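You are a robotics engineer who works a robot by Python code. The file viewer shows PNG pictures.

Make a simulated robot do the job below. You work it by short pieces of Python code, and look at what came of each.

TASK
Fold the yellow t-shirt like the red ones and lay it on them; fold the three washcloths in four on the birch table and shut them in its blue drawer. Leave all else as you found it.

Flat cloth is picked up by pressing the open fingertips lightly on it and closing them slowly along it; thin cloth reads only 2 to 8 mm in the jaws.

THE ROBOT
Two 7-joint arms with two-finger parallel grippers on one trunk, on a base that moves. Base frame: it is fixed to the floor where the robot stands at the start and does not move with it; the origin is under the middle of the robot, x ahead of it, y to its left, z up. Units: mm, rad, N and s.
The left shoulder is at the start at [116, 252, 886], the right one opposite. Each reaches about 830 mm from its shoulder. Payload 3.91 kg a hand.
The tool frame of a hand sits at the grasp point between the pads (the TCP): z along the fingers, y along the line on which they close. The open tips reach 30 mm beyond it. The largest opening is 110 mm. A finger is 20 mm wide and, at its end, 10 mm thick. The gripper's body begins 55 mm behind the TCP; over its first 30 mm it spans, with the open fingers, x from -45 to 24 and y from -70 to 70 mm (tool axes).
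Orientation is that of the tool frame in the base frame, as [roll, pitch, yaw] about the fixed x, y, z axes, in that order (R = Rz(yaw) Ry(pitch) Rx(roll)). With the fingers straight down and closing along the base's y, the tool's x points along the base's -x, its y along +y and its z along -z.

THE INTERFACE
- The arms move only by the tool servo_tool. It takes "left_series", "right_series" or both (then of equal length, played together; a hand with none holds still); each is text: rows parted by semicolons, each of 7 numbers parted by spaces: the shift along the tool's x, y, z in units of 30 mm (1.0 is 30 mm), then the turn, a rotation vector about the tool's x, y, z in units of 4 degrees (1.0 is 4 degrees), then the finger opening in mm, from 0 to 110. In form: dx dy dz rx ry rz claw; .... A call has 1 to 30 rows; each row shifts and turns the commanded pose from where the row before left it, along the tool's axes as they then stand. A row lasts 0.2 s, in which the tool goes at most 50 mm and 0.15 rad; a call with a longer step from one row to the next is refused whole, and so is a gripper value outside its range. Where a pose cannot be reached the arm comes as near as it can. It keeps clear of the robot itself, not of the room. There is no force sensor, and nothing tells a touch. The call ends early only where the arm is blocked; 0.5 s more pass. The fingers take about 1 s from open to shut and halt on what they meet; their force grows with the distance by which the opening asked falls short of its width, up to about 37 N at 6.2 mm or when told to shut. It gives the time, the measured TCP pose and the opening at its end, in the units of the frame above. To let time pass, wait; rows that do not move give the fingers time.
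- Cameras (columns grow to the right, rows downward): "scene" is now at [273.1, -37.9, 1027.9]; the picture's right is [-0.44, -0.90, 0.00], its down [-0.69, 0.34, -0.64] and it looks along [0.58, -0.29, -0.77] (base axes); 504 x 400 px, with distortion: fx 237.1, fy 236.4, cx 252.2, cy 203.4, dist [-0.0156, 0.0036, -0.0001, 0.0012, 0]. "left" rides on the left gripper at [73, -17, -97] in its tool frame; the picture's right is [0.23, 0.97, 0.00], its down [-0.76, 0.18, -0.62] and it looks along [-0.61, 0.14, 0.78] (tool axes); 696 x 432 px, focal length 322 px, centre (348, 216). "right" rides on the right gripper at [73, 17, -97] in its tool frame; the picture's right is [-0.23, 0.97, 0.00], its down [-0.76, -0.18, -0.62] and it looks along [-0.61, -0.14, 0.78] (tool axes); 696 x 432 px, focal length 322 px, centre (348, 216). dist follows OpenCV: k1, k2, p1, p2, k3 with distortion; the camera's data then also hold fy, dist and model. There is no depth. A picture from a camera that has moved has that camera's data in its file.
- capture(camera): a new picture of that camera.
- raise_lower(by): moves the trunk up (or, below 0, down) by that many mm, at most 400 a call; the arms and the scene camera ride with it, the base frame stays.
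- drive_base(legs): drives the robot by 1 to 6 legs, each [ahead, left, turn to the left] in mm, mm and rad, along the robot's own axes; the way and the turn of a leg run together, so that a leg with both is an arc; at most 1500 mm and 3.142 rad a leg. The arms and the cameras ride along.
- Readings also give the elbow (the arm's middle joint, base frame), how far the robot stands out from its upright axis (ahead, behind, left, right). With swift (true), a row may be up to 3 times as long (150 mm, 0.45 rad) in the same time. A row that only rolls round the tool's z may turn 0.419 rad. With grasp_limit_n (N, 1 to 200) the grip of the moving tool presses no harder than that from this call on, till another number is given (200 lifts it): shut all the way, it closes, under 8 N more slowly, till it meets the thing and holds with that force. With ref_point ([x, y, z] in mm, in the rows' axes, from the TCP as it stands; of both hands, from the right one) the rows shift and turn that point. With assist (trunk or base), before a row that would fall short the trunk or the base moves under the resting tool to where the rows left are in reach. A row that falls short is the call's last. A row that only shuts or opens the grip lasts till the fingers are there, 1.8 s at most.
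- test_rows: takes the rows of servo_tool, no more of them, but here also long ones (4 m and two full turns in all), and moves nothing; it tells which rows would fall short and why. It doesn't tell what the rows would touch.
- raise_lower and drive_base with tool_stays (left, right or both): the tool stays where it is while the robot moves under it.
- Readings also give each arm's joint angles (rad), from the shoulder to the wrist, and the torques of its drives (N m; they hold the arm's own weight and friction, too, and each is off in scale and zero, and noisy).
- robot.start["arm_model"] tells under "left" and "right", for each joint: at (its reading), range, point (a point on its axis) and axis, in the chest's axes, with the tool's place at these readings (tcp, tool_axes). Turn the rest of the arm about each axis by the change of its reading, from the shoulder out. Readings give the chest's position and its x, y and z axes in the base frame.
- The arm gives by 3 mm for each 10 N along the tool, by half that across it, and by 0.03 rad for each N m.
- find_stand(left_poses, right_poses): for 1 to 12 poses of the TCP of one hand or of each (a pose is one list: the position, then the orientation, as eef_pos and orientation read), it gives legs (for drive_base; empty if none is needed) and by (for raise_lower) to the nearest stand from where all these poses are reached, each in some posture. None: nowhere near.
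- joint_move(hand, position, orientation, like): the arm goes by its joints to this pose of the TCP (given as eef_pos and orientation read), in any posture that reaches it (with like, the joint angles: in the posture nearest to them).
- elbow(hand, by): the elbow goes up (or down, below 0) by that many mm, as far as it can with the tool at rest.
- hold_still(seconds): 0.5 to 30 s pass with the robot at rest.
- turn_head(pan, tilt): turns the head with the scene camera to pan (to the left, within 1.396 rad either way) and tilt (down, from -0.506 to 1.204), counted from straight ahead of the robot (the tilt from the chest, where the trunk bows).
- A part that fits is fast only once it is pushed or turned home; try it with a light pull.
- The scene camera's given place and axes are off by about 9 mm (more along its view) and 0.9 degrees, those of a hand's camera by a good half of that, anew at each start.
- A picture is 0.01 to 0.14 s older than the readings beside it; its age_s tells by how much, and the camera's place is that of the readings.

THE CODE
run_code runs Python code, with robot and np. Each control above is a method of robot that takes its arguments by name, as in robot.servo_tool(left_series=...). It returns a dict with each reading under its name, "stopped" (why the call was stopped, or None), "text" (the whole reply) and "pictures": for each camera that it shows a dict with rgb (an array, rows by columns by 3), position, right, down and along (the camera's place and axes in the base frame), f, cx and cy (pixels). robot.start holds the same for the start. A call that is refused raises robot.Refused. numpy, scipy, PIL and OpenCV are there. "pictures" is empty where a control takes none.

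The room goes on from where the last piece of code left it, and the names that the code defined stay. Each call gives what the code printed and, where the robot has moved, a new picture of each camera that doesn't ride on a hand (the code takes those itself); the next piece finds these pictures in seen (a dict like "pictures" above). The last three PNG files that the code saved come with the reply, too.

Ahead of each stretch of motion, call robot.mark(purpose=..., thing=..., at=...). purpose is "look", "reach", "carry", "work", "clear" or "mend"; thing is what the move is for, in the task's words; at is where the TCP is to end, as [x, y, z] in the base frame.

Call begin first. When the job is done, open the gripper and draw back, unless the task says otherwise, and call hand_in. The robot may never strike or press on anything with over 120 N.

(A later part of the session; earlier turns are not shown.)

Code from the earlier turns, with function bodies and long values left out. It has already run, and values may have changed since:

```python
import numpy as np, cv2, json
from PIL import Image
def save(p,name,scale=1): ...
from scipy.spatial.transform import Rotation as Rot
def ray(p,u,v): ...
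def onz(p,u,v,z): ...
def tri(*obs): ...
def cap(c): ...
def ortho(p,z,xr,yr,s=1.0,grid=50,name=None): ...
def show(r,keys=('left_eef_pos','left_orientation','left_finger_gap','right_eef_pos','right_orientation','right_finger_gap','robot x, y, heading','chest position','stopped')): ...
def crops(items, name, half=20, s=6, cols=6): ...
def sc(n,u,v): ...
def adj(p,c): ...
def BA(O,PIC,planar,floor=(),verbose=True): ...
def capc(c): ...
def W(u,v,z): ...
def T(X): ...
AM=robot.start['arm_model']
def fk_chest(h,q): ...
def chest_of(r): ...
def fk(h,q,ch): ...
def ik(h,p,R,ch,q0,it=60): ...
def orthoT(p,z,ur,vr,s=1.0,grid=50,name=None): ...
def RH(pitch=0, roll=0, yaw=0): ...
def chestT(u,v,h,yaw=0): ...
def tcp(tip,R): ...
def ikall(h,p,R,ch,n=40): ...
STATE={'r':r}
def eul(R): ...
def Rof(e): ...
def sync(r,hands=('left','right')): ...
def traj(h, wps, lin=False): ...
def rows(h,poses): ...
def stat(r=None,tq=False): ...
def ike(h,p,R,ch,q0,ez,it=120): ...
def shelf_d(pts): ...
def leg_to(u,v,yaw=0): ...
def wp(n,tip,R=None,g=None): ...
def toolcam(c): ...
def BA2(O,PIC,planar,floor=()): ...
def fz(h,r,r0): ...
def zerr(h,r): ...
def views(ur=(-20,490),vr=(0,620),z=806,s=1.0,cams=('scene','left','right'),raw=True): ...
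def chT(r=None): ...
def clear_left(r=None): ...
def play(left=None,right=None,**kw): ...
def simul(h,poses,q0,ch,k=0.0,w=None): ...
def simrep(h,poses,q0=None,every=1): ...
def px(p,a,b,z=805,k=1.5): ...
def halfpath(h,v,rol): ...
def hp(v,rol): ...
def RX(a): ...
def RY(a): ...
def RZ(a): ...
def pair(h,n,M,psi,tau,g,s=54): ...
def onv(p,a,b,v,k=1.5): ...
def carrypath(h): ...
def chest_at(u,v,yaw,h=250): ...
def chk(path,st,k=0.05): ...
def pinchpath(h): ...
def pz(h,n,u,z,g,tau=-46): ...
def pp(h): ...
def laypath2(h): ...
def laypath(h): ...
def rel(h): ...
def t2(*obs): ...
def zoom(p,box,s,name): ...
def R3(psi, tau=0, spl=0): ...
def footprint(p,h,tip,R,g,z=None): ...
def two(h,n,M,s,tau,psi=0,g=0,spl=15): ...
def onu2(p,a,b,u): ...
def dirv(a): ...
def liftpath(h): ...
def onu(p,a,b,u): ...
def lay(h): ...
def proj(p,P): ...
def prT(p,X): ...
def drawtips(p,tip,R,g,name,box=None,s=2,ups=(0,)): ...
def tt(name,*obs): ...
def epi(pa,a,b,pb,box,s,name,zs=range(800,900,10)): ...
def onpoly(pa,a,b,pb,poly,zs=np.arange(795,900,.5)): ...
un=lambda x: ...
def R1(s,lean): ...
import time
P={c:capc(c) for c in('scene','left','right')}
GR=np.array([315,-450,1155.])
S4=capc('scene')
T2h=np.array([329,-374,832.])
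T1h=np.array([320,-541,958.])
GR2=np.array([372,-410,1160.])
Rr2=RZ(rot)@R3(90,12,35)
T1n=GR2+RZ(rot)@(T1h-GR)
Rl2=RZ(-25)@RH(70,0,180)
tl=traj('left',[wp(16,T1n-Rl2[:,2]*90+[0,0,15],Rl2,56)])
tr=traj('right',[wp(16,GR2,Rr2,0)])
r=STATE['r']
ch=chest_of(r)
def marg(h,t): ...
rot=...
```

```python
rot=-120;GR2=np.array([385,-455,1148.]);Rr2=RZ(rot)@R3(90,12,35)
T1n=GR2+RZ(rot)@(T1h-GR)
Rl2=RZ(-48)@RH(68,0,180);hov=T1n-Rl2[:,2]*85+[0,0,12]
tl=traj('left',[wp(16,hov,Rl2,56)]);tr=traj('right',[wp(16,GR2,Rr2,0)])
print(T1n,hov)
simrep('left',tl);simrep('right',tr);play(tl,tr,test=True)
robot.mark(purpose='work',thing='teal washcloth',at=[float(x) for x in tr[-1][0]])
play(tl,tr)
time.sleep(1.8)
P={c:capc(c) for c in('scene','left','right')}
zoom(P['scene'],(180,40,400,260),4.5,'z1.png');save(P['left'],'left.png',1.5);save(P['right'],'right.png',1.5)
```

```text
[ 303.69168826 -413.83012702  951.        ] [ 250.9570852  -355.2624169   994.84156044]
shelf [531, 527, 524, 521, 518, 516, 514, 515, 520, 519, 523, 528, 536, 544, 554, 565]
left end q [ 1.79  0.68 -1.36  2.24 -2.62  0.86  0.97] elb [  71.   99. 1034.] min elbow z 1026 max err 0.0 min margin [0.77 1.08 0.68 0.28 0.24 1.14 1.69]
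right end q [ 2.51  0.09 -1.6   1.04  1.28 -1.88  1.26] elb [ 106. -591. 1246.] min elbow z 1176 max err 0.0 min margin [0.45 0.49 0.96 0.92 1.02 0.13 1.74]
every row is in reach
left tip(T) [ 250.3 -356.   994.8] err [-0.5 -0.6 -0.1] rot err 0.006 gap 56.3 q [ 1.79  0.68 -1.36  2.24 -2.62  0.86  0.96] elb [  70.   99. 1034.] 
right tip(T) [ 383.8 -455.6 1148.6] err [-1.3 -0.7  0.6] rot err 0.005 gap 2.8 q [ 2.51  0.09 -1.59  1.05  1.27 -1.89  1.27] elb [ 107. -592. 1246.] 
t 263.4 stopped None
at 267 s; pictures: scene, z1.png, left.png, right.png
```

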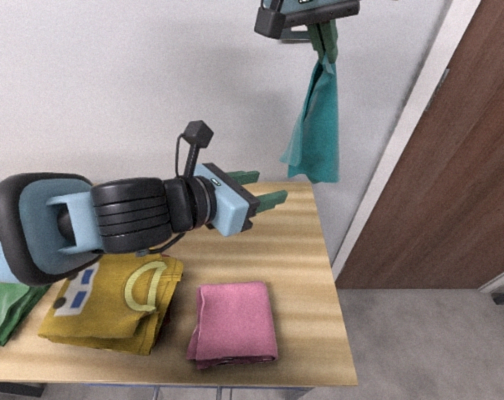

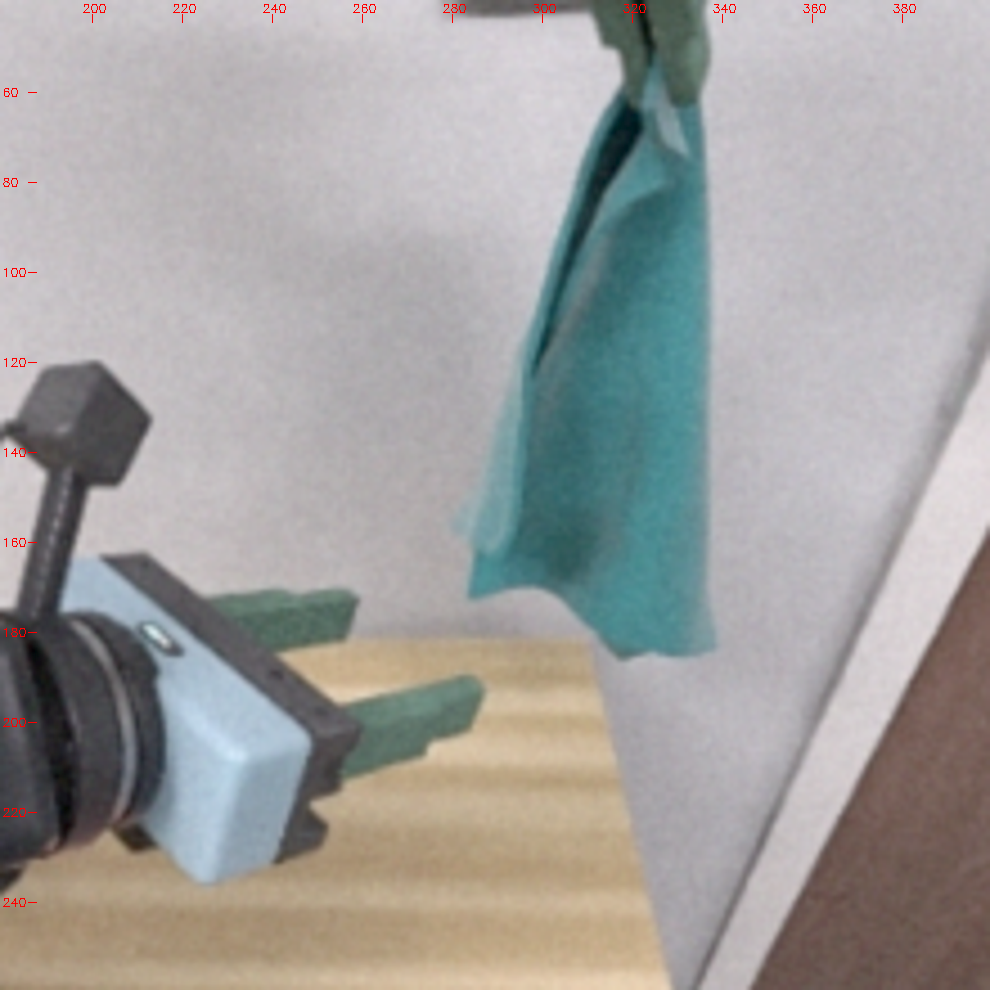

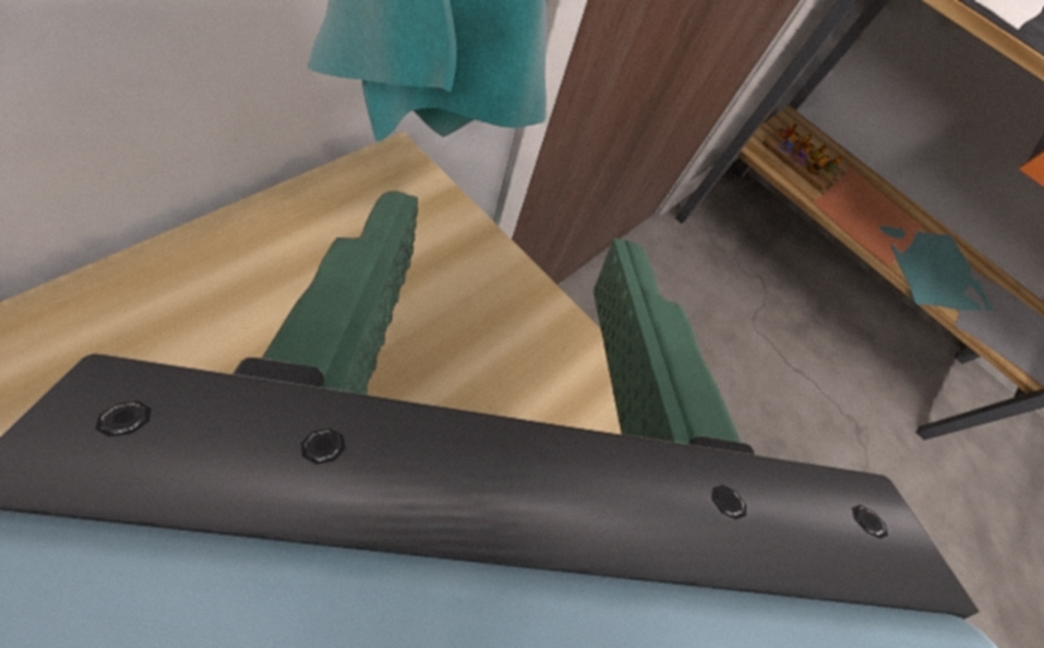

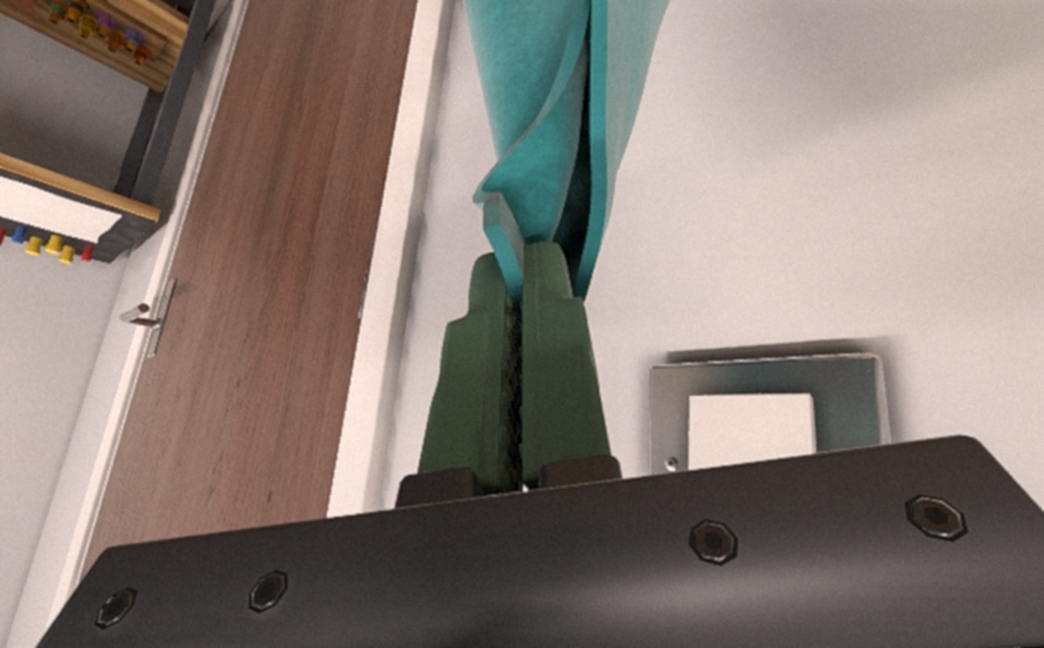

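```python
S5,L5=capc('scene'),capc('left')
zoom(L5,(190,0,390,110),5.4,'z1.png');zoom(S5,(270,100,350,195),10,'z2.png')
T1m=tt('T1',(S5,291,162.5),(L5,451/1.5,90/1.5))
tt('T3',(S5,283.5,172.5),(L5,378/1.5,140/1.5))
tt('T2',(S5,318,186),(L5,443/1.5,135/1.5))
tt('bulge',(S5,280,157),(L5,309/1.5,66/1.5))
epi(L5,451/1.5,90/1.5,S5,(270,100,350,195),10,'z3.png',range(900,1000,10))
```

```text
T1 (array([ 335.6, -403.6,  975.5]), [0.5, 0.5])
T3 (array([ 383.6, -397.9,  912.7]), [0.4, 0.4])
T2 (array([ 457. , -511.5,  807.2]), [3.3, 3.3])
bulge (array([ 440.3, -393.6,  919.1]), [2.8, 2.8])
at 268 s; pictures: z1.png, z2.png, z3.png
```

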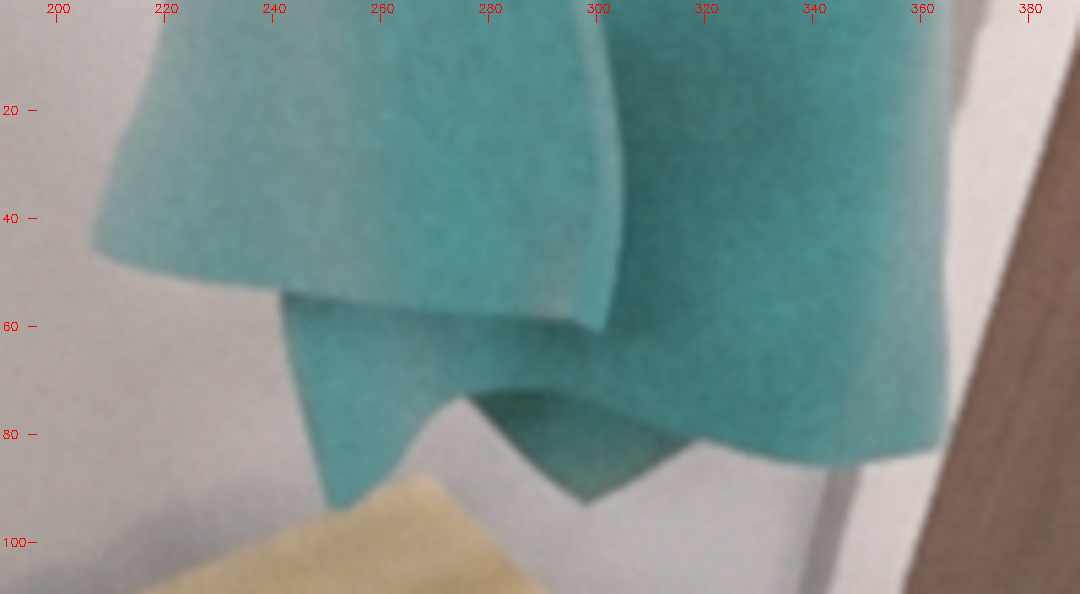

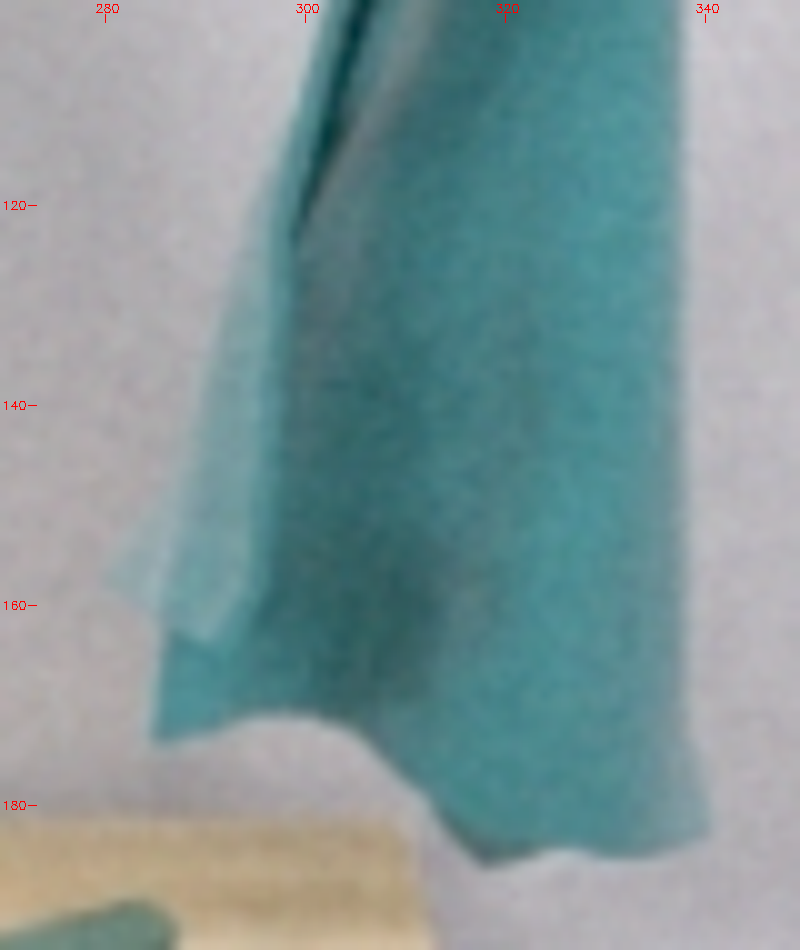

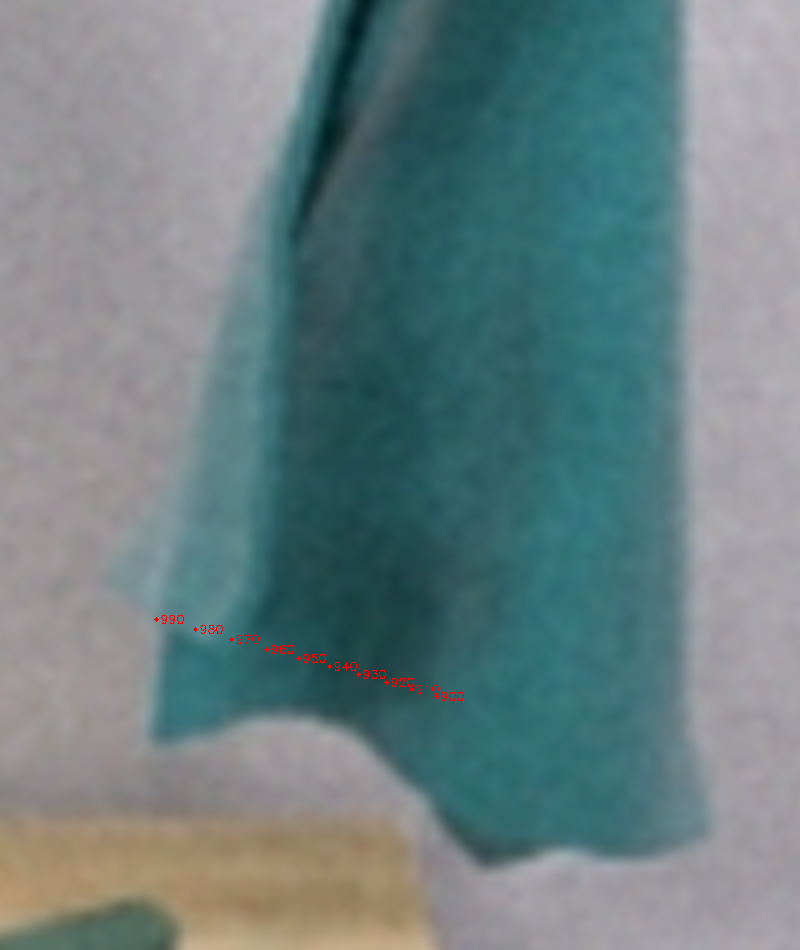

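```python
for a,b in((302,50),(303,35),(301,15),(298,2)): print('held',onpoly(L5,a,b,S5,[(291,163),(295,158),(296,140),(297,124),(304,95)],np.arange(900,1100,.5)))
for a,b in((280,57.5),(260,55.5),(240,53),(220,50)): print('bot',onpoly(L5,a,b,S5,[(291,163.5),(286,162),(280,158)],np.arange(880,1100,.5)))
r=STATE['r'];ch=chest_of(r)
for pit in(55,62):
  for hd in(-10,-20,-30,-40):
    Rl=RZ(hd)@RH(pit,0,180);tp=T1m+np.array([10,0,21])+Rl[:,2]*20
    m,e,q=marg('left',traj('left',[wp(6,tp-Rl[:,2]*50,Rl,50),wp(3,tp,Rl,50)]))
    print(pit,hd,m.round(2),round(e,1),q.round(2))
for rot,sp in((-135,35),(-140,30),(-140,35)):
    m,e,q=marg('right',traj('right',[wp(6,GR2,RZ(rot)@R3(90,12,sp),0)]));print(rot,sp,m.round(2),round(e,1))
```

```text
held (np.float64(0.1), array([ 340., -408.,  978.]))
held (np.float64(0.1), array([ 344., -412.,  984.]))
held (np.float64(0.1), array([ 348., -412.,  994.]))
held (np.float64(0.1), array([ 351., -412., 1000.]))
bot (np.float64(0.0), array([ 336., -388.,  982.]))
bot (np.float64(0.0), array([ 355., -386.,  971.]))
bot (np.float64(0.2), array([ 377., -386.,  958.]))
bot (np.float64(1.3), array([ 413., -390.,  936.]))
55 -10 [1.03 0.52 1.21 0.3  0.21 0.37 1.69] 0.0 [ 1.9   0.12 -1.36  1.65 -2.66  1.49  1.27]
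55 -20 [1.02 0.6  1.19 0.31 0.26 0.55 1.8 ] 0.0 [ 1.92  0.2  -1.37  1.7  -2.58  1.32  1.15]
55 -30 [0.99 0.67 1.18 0.32 0.3  0.75 1.93] 0.0 [ 1.94  0.27 -1.39  1.71 -2.47  1.15  1.01]
55 -40 [0.96 0.73 1.15 0.33 0.35 0.95 2.05] 0.0 [ 1.97  0.33 -1.42  1.7  -2.32  0.96  0.83]
62 -10 [1.1  0.53 1.2  0.29 0.03 0.37 1.68] 0.0 [ 1.85  0.13 -1.36  1.7  -2.83  1.48  1.29]
62 -20 [1.09 0.62 1.2  0.29 0.11 0.56 1.77] 0.0 [ 1.85  0.22 -1.37  1.75 -2.75  1.3   1.19]
62 -30 [1.08 0.7  1.19 0.3  0.21 0.78 1.89] 0.0 [ 1.86  0.3  -1.37  1.77 -2.65  1.1   1.07]
62 -40 [1.05 0.76 1.17 0.32 0.29 1.01 2.03] 0.0 [ 1.89  0.36 -1.4   1.75 -2.5   0.9   0.9 ]
-135 35 [0.46 0.34 0.93 0.72 1.59 0.03 1.65] 0.0
-140 30 [0.46 0.22 0.93 0.42 1.57 0.02 1.7 ] 0.0
-140 35 [0.46 0.28 0.92 0.59 1.59 0.01 1.65] 0.0
at 268 s; pictures: none, as the robot has not moved
```

```python
Rl3=RZ(-6)@RH(57,0,180);Pe1=np.array([348,-412,994.]);d1=un([.82,.2,-.54])
tp=Pe1+d1*20+[0,2,0]
tl=traj('left',[wp(7,tp-d1*45,Rl3,46)])
simrep('left',traj('left',[wp(7,tp-d1*45,Rl3,46),wp(3,tp,Rl3,46)]))
robot.mark(purpose='reach',thing='teal washcloth',at=[float(x) for x in tl[-1][0]])
play(tl,None)
S6,L6=capc('scene'),capc('left')
drawtips(L6,tp,Rl3,46,'z1.png',(200,0,500,260),3.5,(0,20));zoom(S6,(240,100,360,215),8,'z2.png')
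```

```text
shelf [605, 645, 681, 711, 733, 747, 752, 752, 749, 745]
left end q [ 1.88  0.09 -1.35  1.63 -2.74  1.54  1.31] elb [ 131.  -88. 1046.] min elbow z 1031 max err 0.0 min margin [1.06 0.46 1.21 0.31 0.12 0.32 1.66]
left tip(T) [ 326.8 -415.7 1008.4] err [-0.7 -0.7  0.9] rot err 0.006 gap 46.3 q [ 1.98  0.08 -1.41  1.74 -2.64  1.63  1.41] elb [ 136.  -91. 1081.] 
right tip(T) [ 384.3 -454.8 1148. ] err [-0.8  0.1 -0. ] rot err 0.002 gap 2.8 q [ 2.51  0.09 -1.6   1.05  1.27 -1.89  1.26] elb [ 107. -592. 1246.] 
t 270.2 stopped None
at 271 s; pictures: scene, z1.png, z2.png
```

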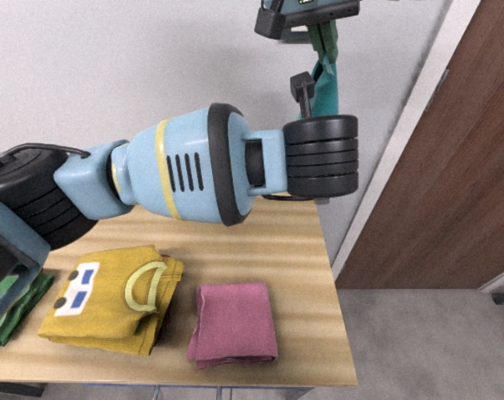

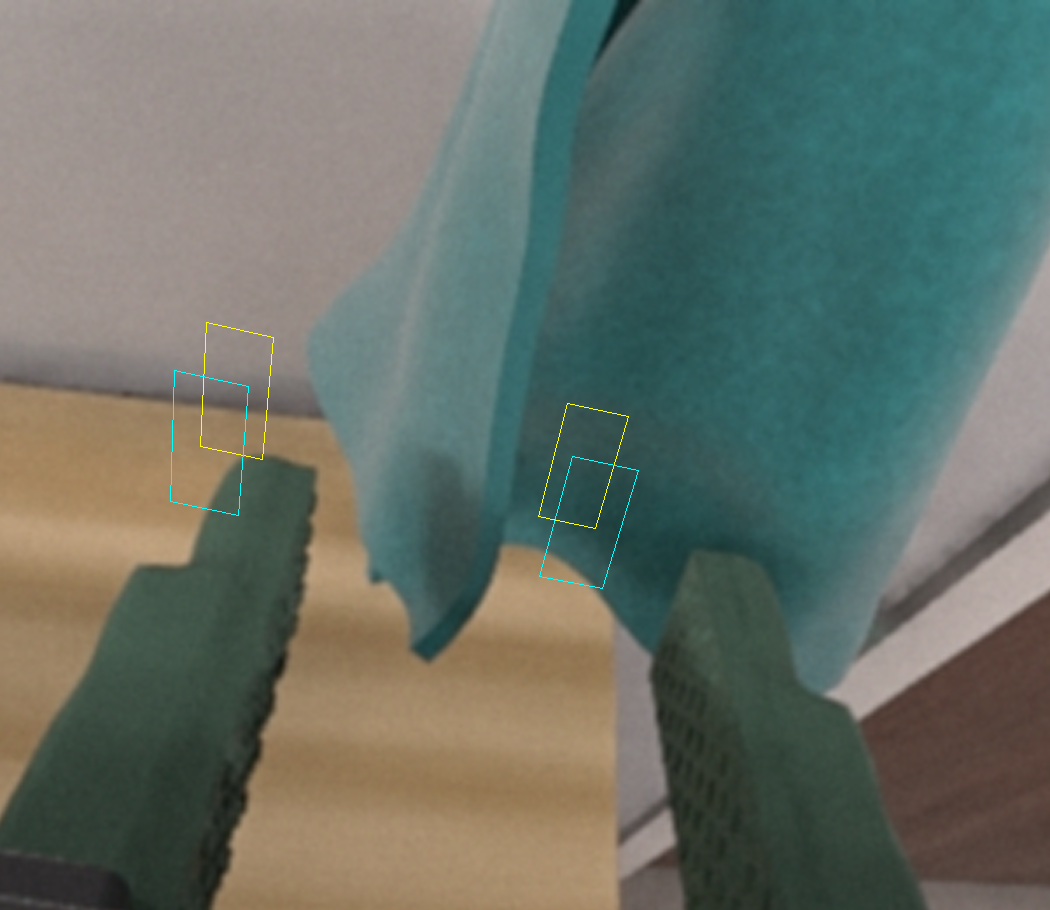

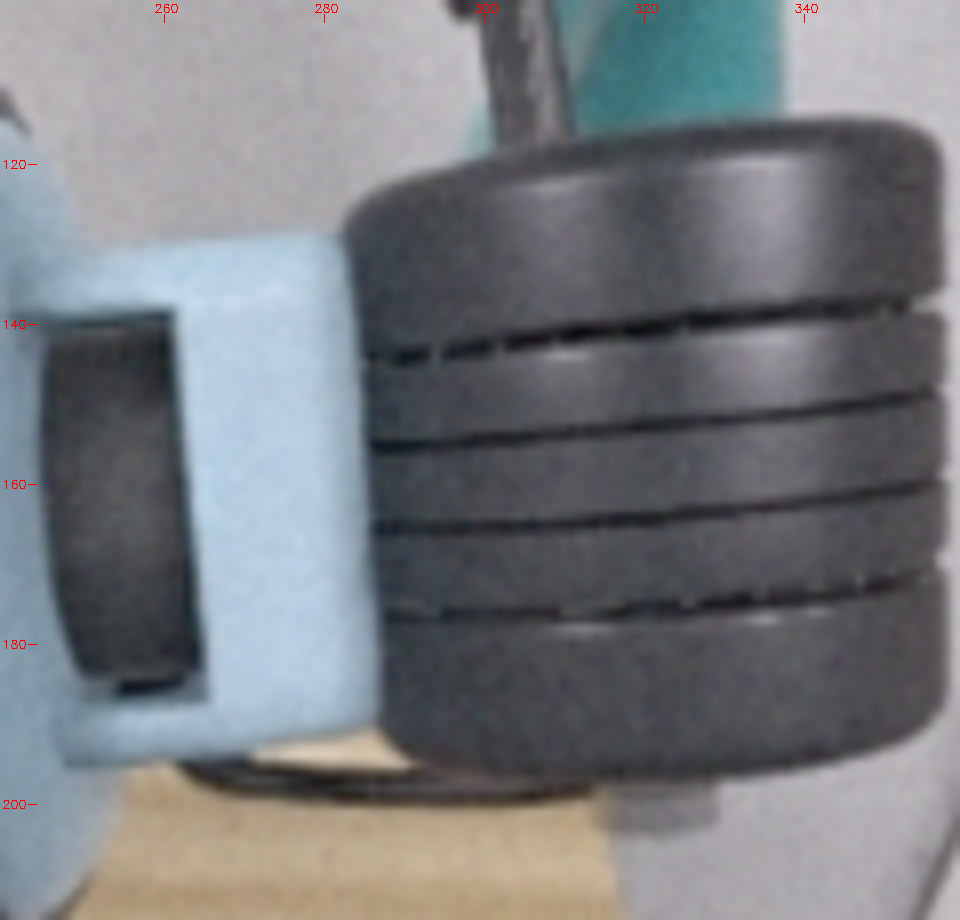

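```python
T1m=tt('T1',(L6,200+427/3.5,657/3.5),(L5,299.5,60))
poly=[(200+x/3.5,y/3.5) for x,y in((427,657),(480,585),(497,500),(510,370),(540,250),(550,130),(585,20))]
for a,b in((300.5,50),(302.5,35),(301,15),(298,2)): print('held',onpoly(L5,a,b,L6,poly,np.arange(900,1100,.5)))
print(tp,prT(L6,Pe1))
```

```text
T1 (array([ 335.4, -408.9,  970.2]), [4.9, 4.9])
held (np.float64(0.3), array([ 357., -422.,  962.]))
held (np.float64(0.2), array([ 355., -421.,  975.]))
held (np.float64(0.1), array([ 357., -420.,  988.]))
held (np.float64(0.0), array([ 360., -419.,  994.]))
[ 364.36729807 -406.00797608  983.22153542] [329.49962995 139.81169923]
at 271 s; pictures: none, as the robot has not moved
```

```python
ims=[];LL=[]
for i in range(6):
    p=capc('left');LL.append(p);ims.append(np.array(p['rgb'])[60:220,260:400]);time.sleep(.12)
Image.fromarray(np.hstack(ims)).resize((140*6*2,320),Image.LANCZOS).save('z1.png')
print(prT(LL[-1],[335.6,-403.6,975.5]))
```

```text
[309.40059509 175.31804105]
at 272 s; pictures: z1.png
```

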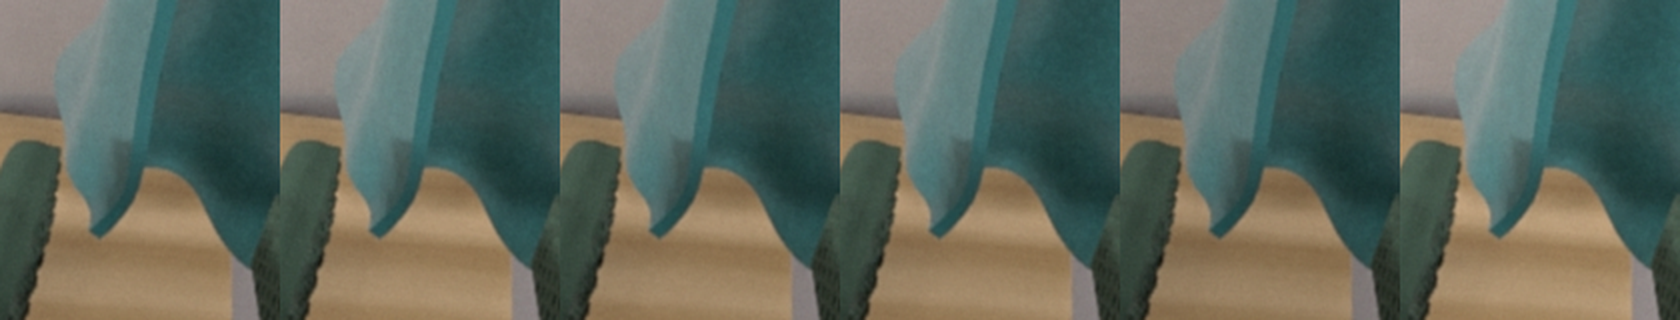

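```python
poly=[(260+x/2,60+y/2) for x,y in((97,236),(130,205),(140,165),(147,100),(155,50),(165,3))]
for a,b in((300.5,50),(302.5,35),(301,15),(298,2)): print('held',onpoly(L5,a,b,LL[-1],poly,np.arange(900,1100,.5)))
tp2=tp+[1,-1,-1]
tl=traj('left',[wp(4,tp2,Rl3,44),wp(3,tp2,Rl3,14),wp(2,tp2,Rl3,0),(1,None,None,0)])
robot.mark(purpose='reach',thing='teal washcloth',at=[float(x) for x in tl[-1][0]])
play(tl,None)
time.sleep(.3)
save(capc('left'),'left.png',1.5)
```

```text
held (np.float64(0.0), array([ 346., -412.,  972.]))
held (np.float64(0.0), array([ 345., -412.,  984.]))
held (np.float64(0.1), array([ 349., -412.,  994.]))
held (np.float64(0.1), array([ 352., -412., 1000.]))
left tip(T) [ 364.6 -407.8  982.6] err [-0.6 -0.8  0.4] rot err 0.004 gap 3.1 q [ 2.    0.1  -1.5   1.62 -2.62  1.48  1.42] elb [ 136.  -84. 1084.] 
right tip(T) [ 384.3 -454.9 1148.1] err [-0.8  0.1  0.1] rot err 0.003 gap 2.8 q [ 2.51  0.09 -1.59  1.04  1.28 -1.89  1.26] elb [ 107. -592. 1245.] 
t 274.6 stopped None
at 275 s; pictures: scene, left.png
```

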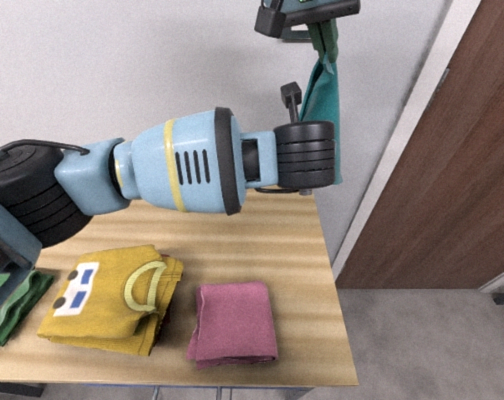

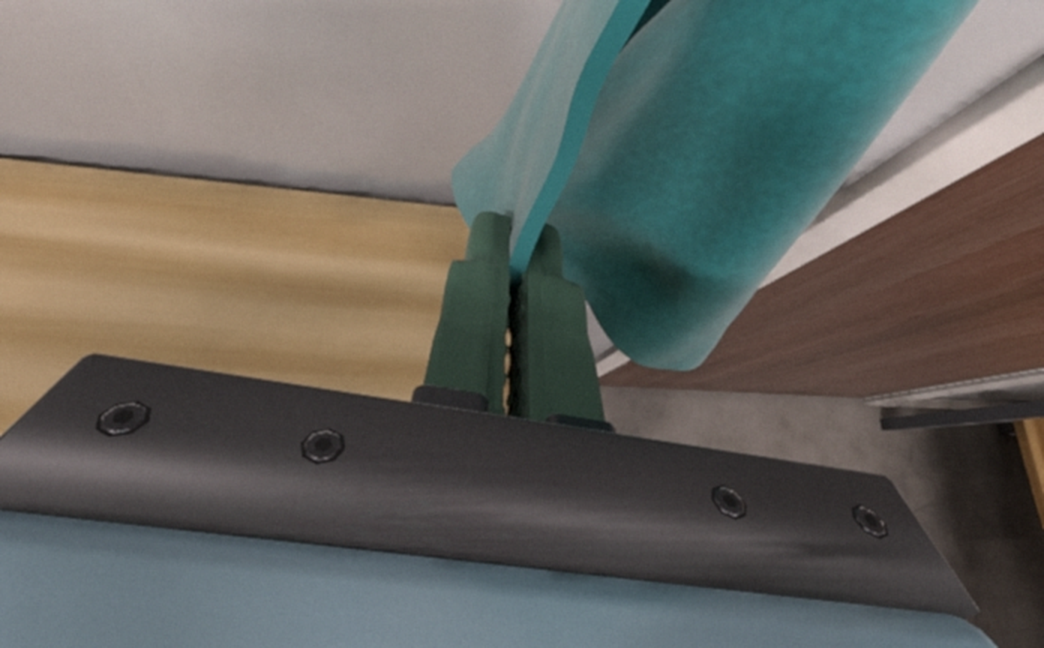

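```python
from scipy.spatial.transform import Slerp
GL0=tp2;GR0=GR2;M0=(GL0+GR0)/2;D0=GL0-GR0
M1=np.array([255,-358,1082.]);D1=np.array([0,198,0.])
RL1=R3(90,20,-5);RR1=R3(90,20,6)
SL=Slerp([0,1],Rot.from_matrix([Rl3,RL1]));SR=Slerp([0,1],Rot.from_matrix([Rr2,RR1]))
wl=[];wr=[]
for f in(.25,.5,.75,1):
    D=un(un(D0)*(1-f)+un(D1)*f)*(np.linalg.norm(D0)*(1-f)+198*f);M=M0*(1-f)+M1*f+[0,0,22*np.sin(np.pi*f)]
    wl.append(wp(4,M+D/2,SL(f).as_matrix(),0));wr.append(wp(4,M-D/2,SR(f).as_matrix(),0))
tl=traj('left',wl);tr=traj('right',wr)
simrep('left',tl);simrep('right',tr);play(tl,tr,test=True)
print([round(np.linalg.norm((a[0]+a[1][:,2]*30)-(b[0]+b[1][:,2]*30))) for a,b in zip(tl,tr)])
```

```text
shelf [721, 705, 690, 676, 663, 651, 640, 631, 624, 618, 614, 612, 610, 610, 611, 613]
left end q [ 2.38  0.49 -1.38  1.8  -1.55  1.66 -0.26] elb [  95.   44. 1202.] min elbow z 1092 max err 0.0 min margin [0.59 0.55 1.07 0.64 0.3  0.35 1.67]
right end q [ 2.4   0.61 -1.41  1.85  1.62 -1.62 -0.33] elb [  76. -758. 1202.] min elbow z 1202 max err 0.0 min margin [0.42 0.54 0.99 0.66 1.24 0.13 1.82]
every row is in reach
[176, 178, 179, 180, 180, 182, 184, 186, 187, 188, 190, 192, 194, 195, 197, 198]
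at 275 s; pictures: scene
```

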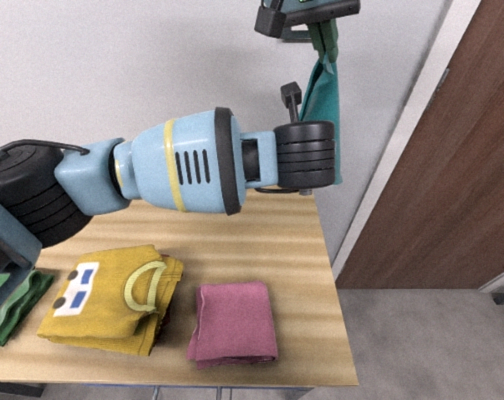

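```python
robot.mark(purpose='work',thing='teal washcloth',at=[float(x) for x in tl[-1][0]])
play(tl,tr)
time.sleep(1.2)
P={c:capc(c) for c in('scene','left','right')}
zoom(P['scene'],(150,90,390,300),4.3,'z1.png');save(P['left'],'left.png',1.5);save(P['right'],'right.png',1.5)
```

```text
left tip(T) [ 254.  -258.9 1082. ] err [-1.1  0.2  0. ] rot err 0.005 gap 2.9 q [ 2.36  0.49 -1.36  1.81 -1.57  1.67 -0.26] elb [  96.   45. 1199.] 
right tip(T) [ 254.1 -456.5 1082.3] err [-0.9  0.5  0.3] rot err 0.003 gap 2.8 q [ 2.4   0.61 -1.42  1.86  1.62 -1.61 -0.33] elb [  75. -757. 1204.] 
t 278.9 stopped None
at 281 s; pictures: scene, z1.png, left.png, right.png
```

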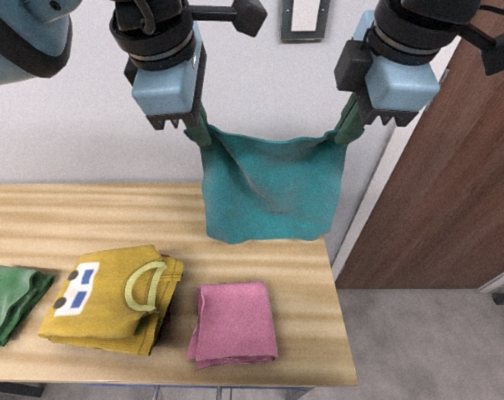

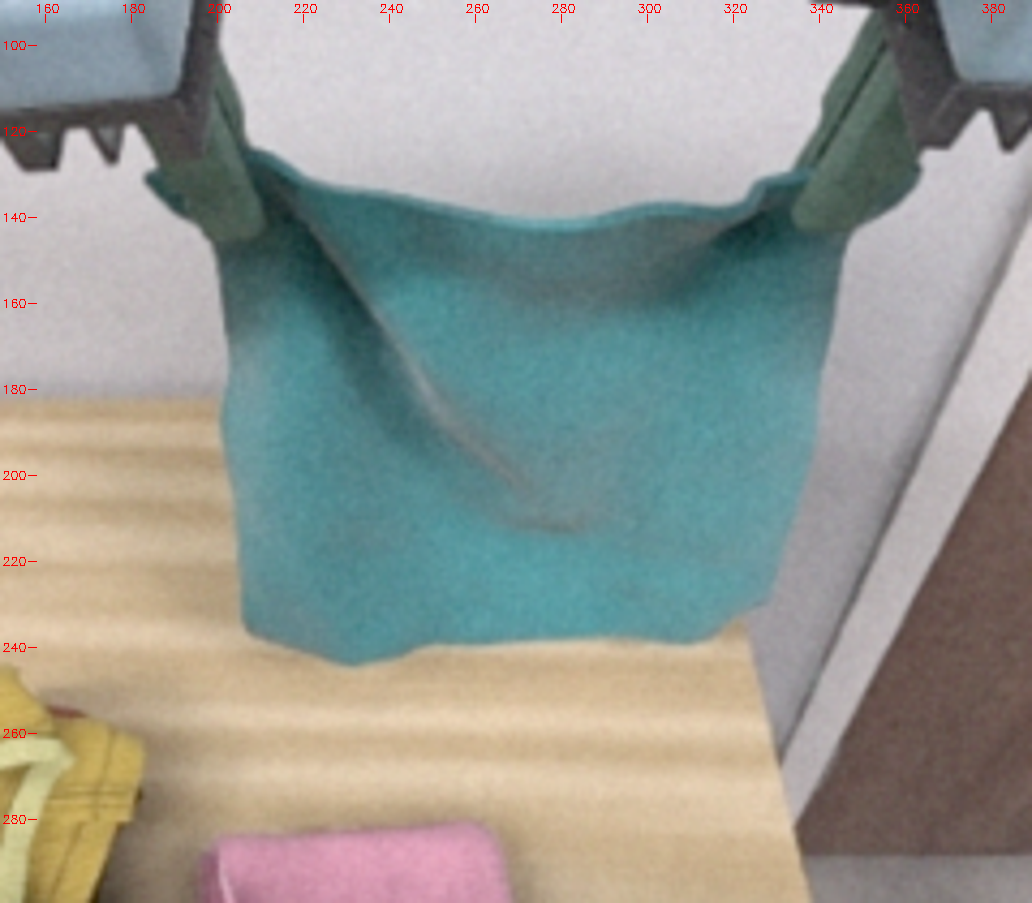

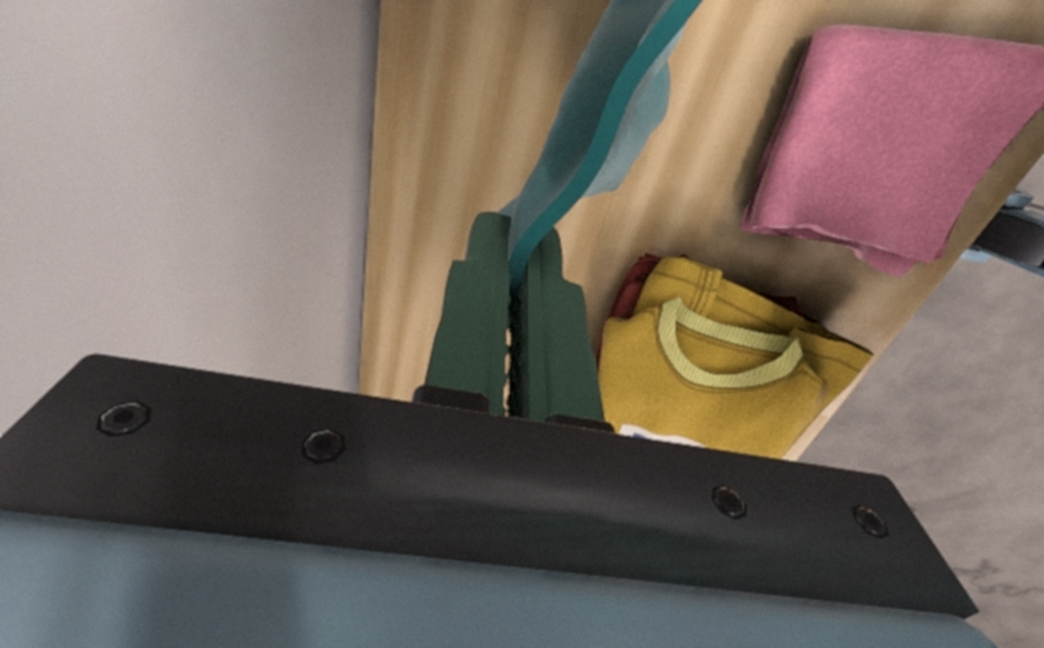

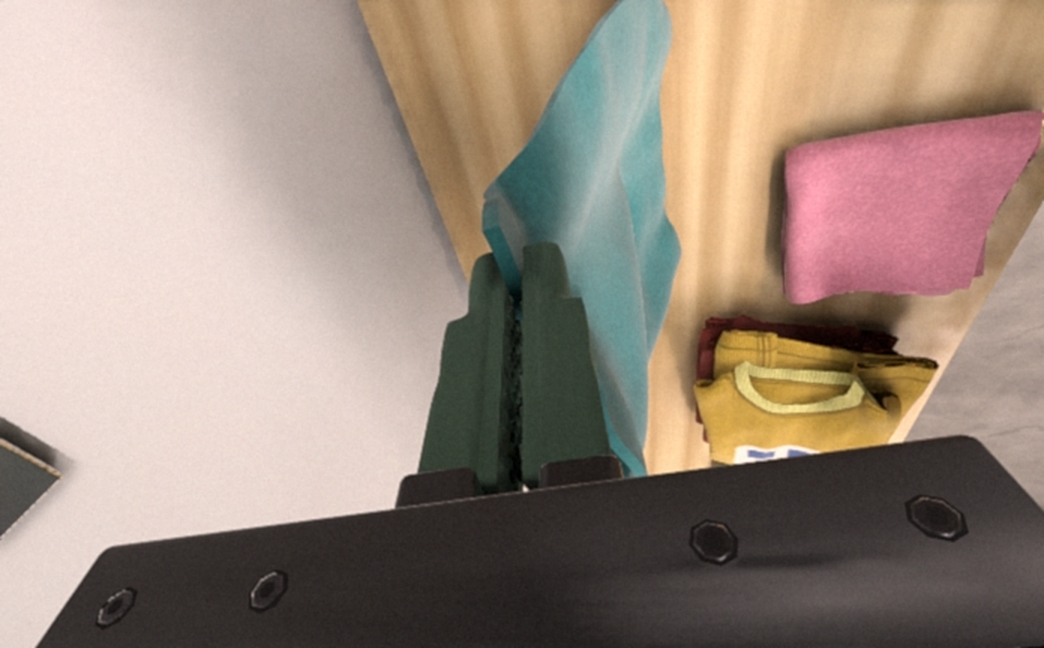

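```python
S=P['scene']
for n,a,b in(('TL',183,131),('TR',363,130),('BL',206,236),('BR',329,229),('mid',275,238),('topmid',275,141),('ltip',203,145),('rtip',342,143)):
    print(n,[onu(S,a,b,u).round(0) for u in(235,250,265)])
tt('BL',(S,206,236),(P['left'],615/1.5,190/1.5))
```

```text
TL [array([ 235., -237., 1103.]), array([ 250., -232., 1095.]), array([ 265., -227., 1087.])]
TR [array([ 235., -475., 1103.]), array([ 250., -482., 1094.]), array([ 265., -490., 1086.])]
BL [array([ 235., -231.,  867.]), array([ 250., -225.,  846.]), array([ 265., -220.,  826.])]
BR [array([ 235., -476.,  890.]), array([ 250., -484.,  871.]), array([ 265., -491.,  851.])]
mid [array([ 235., -372.,  860.]), array([ 250., -374.,  839.]), array([ 265., -376.,  818.])]
topmid [array([ 235., -360., 1087.]), array([ 250., -362., 1078.]), array([ 265., -363., 1069.])]
ltip [array([ 235., -260., 1082.]), array([ 250., -257., 1072.]), array([ 265., -253., 1063.])]
rtip [array([ 235., -452., 1083.]), array([ 250., -459., 1074.]), array([ 265., -465., 1064.])]
BL (array([ 247.6, -225.4,  849.8]), [1.0, 1.0])
at 281 s; pictures: none, as the robot has not moved
```

```python
tt('hem far',(S,183.5,262),(P['left'],678/1.5,257/1.5))
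tt('hem2',(S,180,280),(P['left'],722/1.5,268/1.5))
tt('red',(P['right'],706/1.5,319/1.5),(P['left'],647/1.5,254/1.5))
tt('pink far l',(P['right'],793/1.5,302/1.5),(P['left'],745/1.5,226/1.5))
def layT(h):
    v=-258 if h=='left' else -460
    sp=-3 if h=='left' else 6
    pts=[(2,262,1042,21),(3,320,1000,22),(3,380,955,24),(3,418,914,26)]
    return traj(h,[wp(n,(u,v,z),R3(90,t,sp),0) for n,u,z,t in pts])
tl,tr=layT('left'),layT('right')
simrep('left',tl);simrep('right',tr);play(tl,tr,test=True)
```

```text
hem far (array([ 186. , -190.8,  847.6]), [0.4, 0.4])
hem2 (array([ 151.9, -190.3,  839.7]), [1.3, 1.3])
red (array([ 210.3, -174.5,  817.1]), [3.0, 3.0])
pink far l (array([ 147.9, -226.7,  841. ]), [3.5, 3.5])
shelf [613, 613, 614, 618, 624, 631, 638, 645, 651, 657, 662]
left end q [ 2.09  0.33 -1.57  1.32 -1.93  1.29 -0.54] elb [ 127.   -7. 1110.] min elbow z 1110 max err 0.0 min margin [0.63 0.73 1.   0.67 0.94 0.35 2.46]
right end q [ 2.1   0.46 -1.59  1.39  1.28 -1.21 -0.61] elb [ 114. -711. 1112.] min elbow z 1112 max err 0.0 min margin [0.6  0.86 0.98 0.61 1.28 0.43 2.39]
every row is in reach
at 283 s; pictures: scene
```

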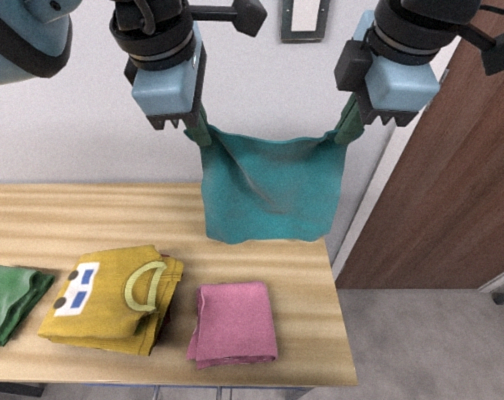

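```python
robot.mark(purpose='work',thing='teal washcloth',at=[float(x) for x in tl[-1][0]])
play(tl,tr)
P=views((140,490),(-520,-160),805,1.3,('scene','left','right'),raw=False)
zoom(P['scene'],(180,150,350,290),6,'z1.png');save(P['left'],'left.png',1.5)
```

```text
left tip(T) [ 417.9 -259.   914.5] err [-0.  -0.9  0.5] rot err 0.005 gap 2.9 q [ 2.09  0.33 -1.57  1.32 -1.92  1.28 -0.55] elb [ 127.   -7. 1110.] 
right tip(T) [ 417.8 -460.2  913.8] err [-0.1 -0.2 -0.2] rot err 0.001 gap 2.8 q [ 2.09  0.46 -1.58  1.39  1.27 -1.22 -0.61] elb [ 115. -711. 1111.] 
t 285.6 stopped None
at 286 s; pictures: scene, o1.png, z1.png, left.png
```

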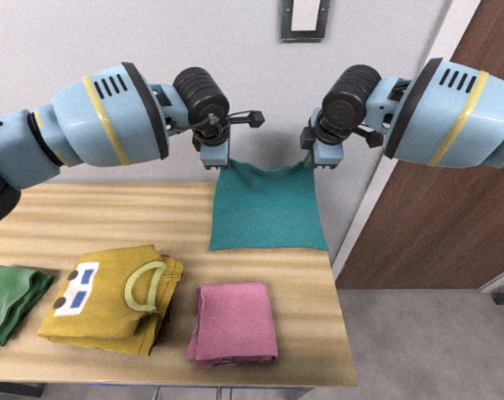

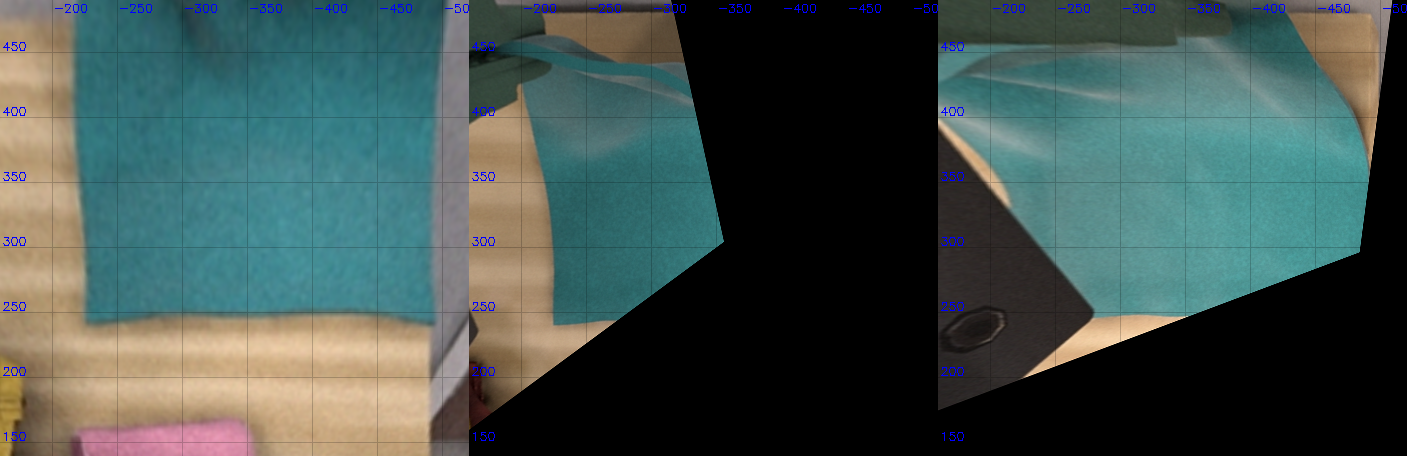

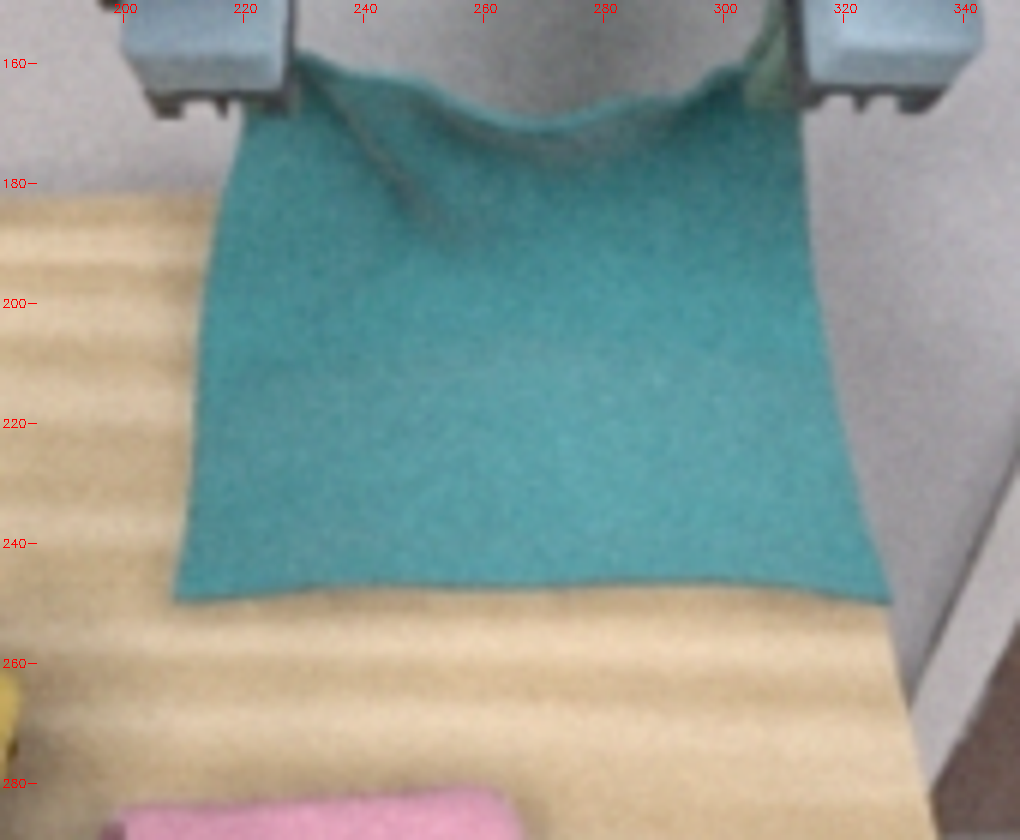

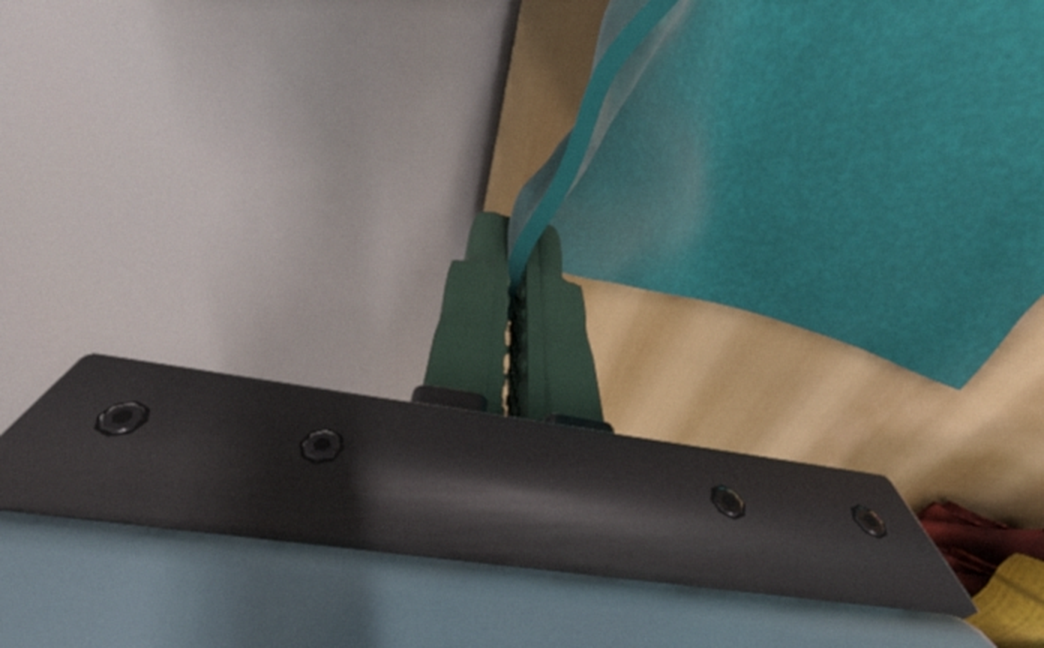

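```python
tl=traj('left',[wp(3,(346,-254,911),R3(90,28,-3),0),wp(3,(290,-253,868),R3(90,30,-2),0),wp(3,(260,-252.5,819),R3(90,31,-2),0)])
tr=traj('right',[wp(3,(345,-464,911),R3(90,28,6),0),wp(3,(288,-465.5,868),R3(90,32,6),0),wp(3,(257,-465.5,819),R3(90,36,6),0)])
simrep('left',tl);simrep('right',tr);play(tl,tr,test=True)
robot.mark(purpose='work',thing='teal washcloth',at=[float(x) for x in tl[-1][0]])
play(tl,tr)
P=views((140,490),(-520,-160),808,1.3,('scene','left','right'))
```

```text
shelf [643, 629, 618, 611, 606, 604, 602, 601, 602]
left end q [ 1.95  0.53 -1.74  2.02 -2.33  1.37  0.04] elb [ 102.   56. 1063.] min elbow z 1063 max err 0.0 min margin [0.87 0.79 0.82 0.49 0.54 0.63 2.55]
right end q [ 1.92  0.71 -1.76  2.14  0.66 -1.27  0.02] elb [  69. -785. 1057.] min elbow z 1057 max err 0.0 min margin [0.86 0.92 0.81 0.37 1.62 0.74 2.48]
every row is in reach
left tip(T) [ 259.6 -252.2  818.6] err [-0.4  0.4 -0.4] rot err 0.006 gap 2.9 q [ 1.94  0.53 -1.74  2.02 -2.33  1.37  0.03] elb [ 102.   57. 1062.] 
right tip(T) [ 256.3 -465.2  819.5] err [-0.7  0.1  0.5] rot err 0.005 gap 2.8 q [ 1.91  0.71 -1.75  2.15  0.66 -1.27  0.03] elb [  69. -786. 1057.] 
t 288.0 stopped None
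at 288 s; pictures: scene, left.png, right.png, o1.png
```

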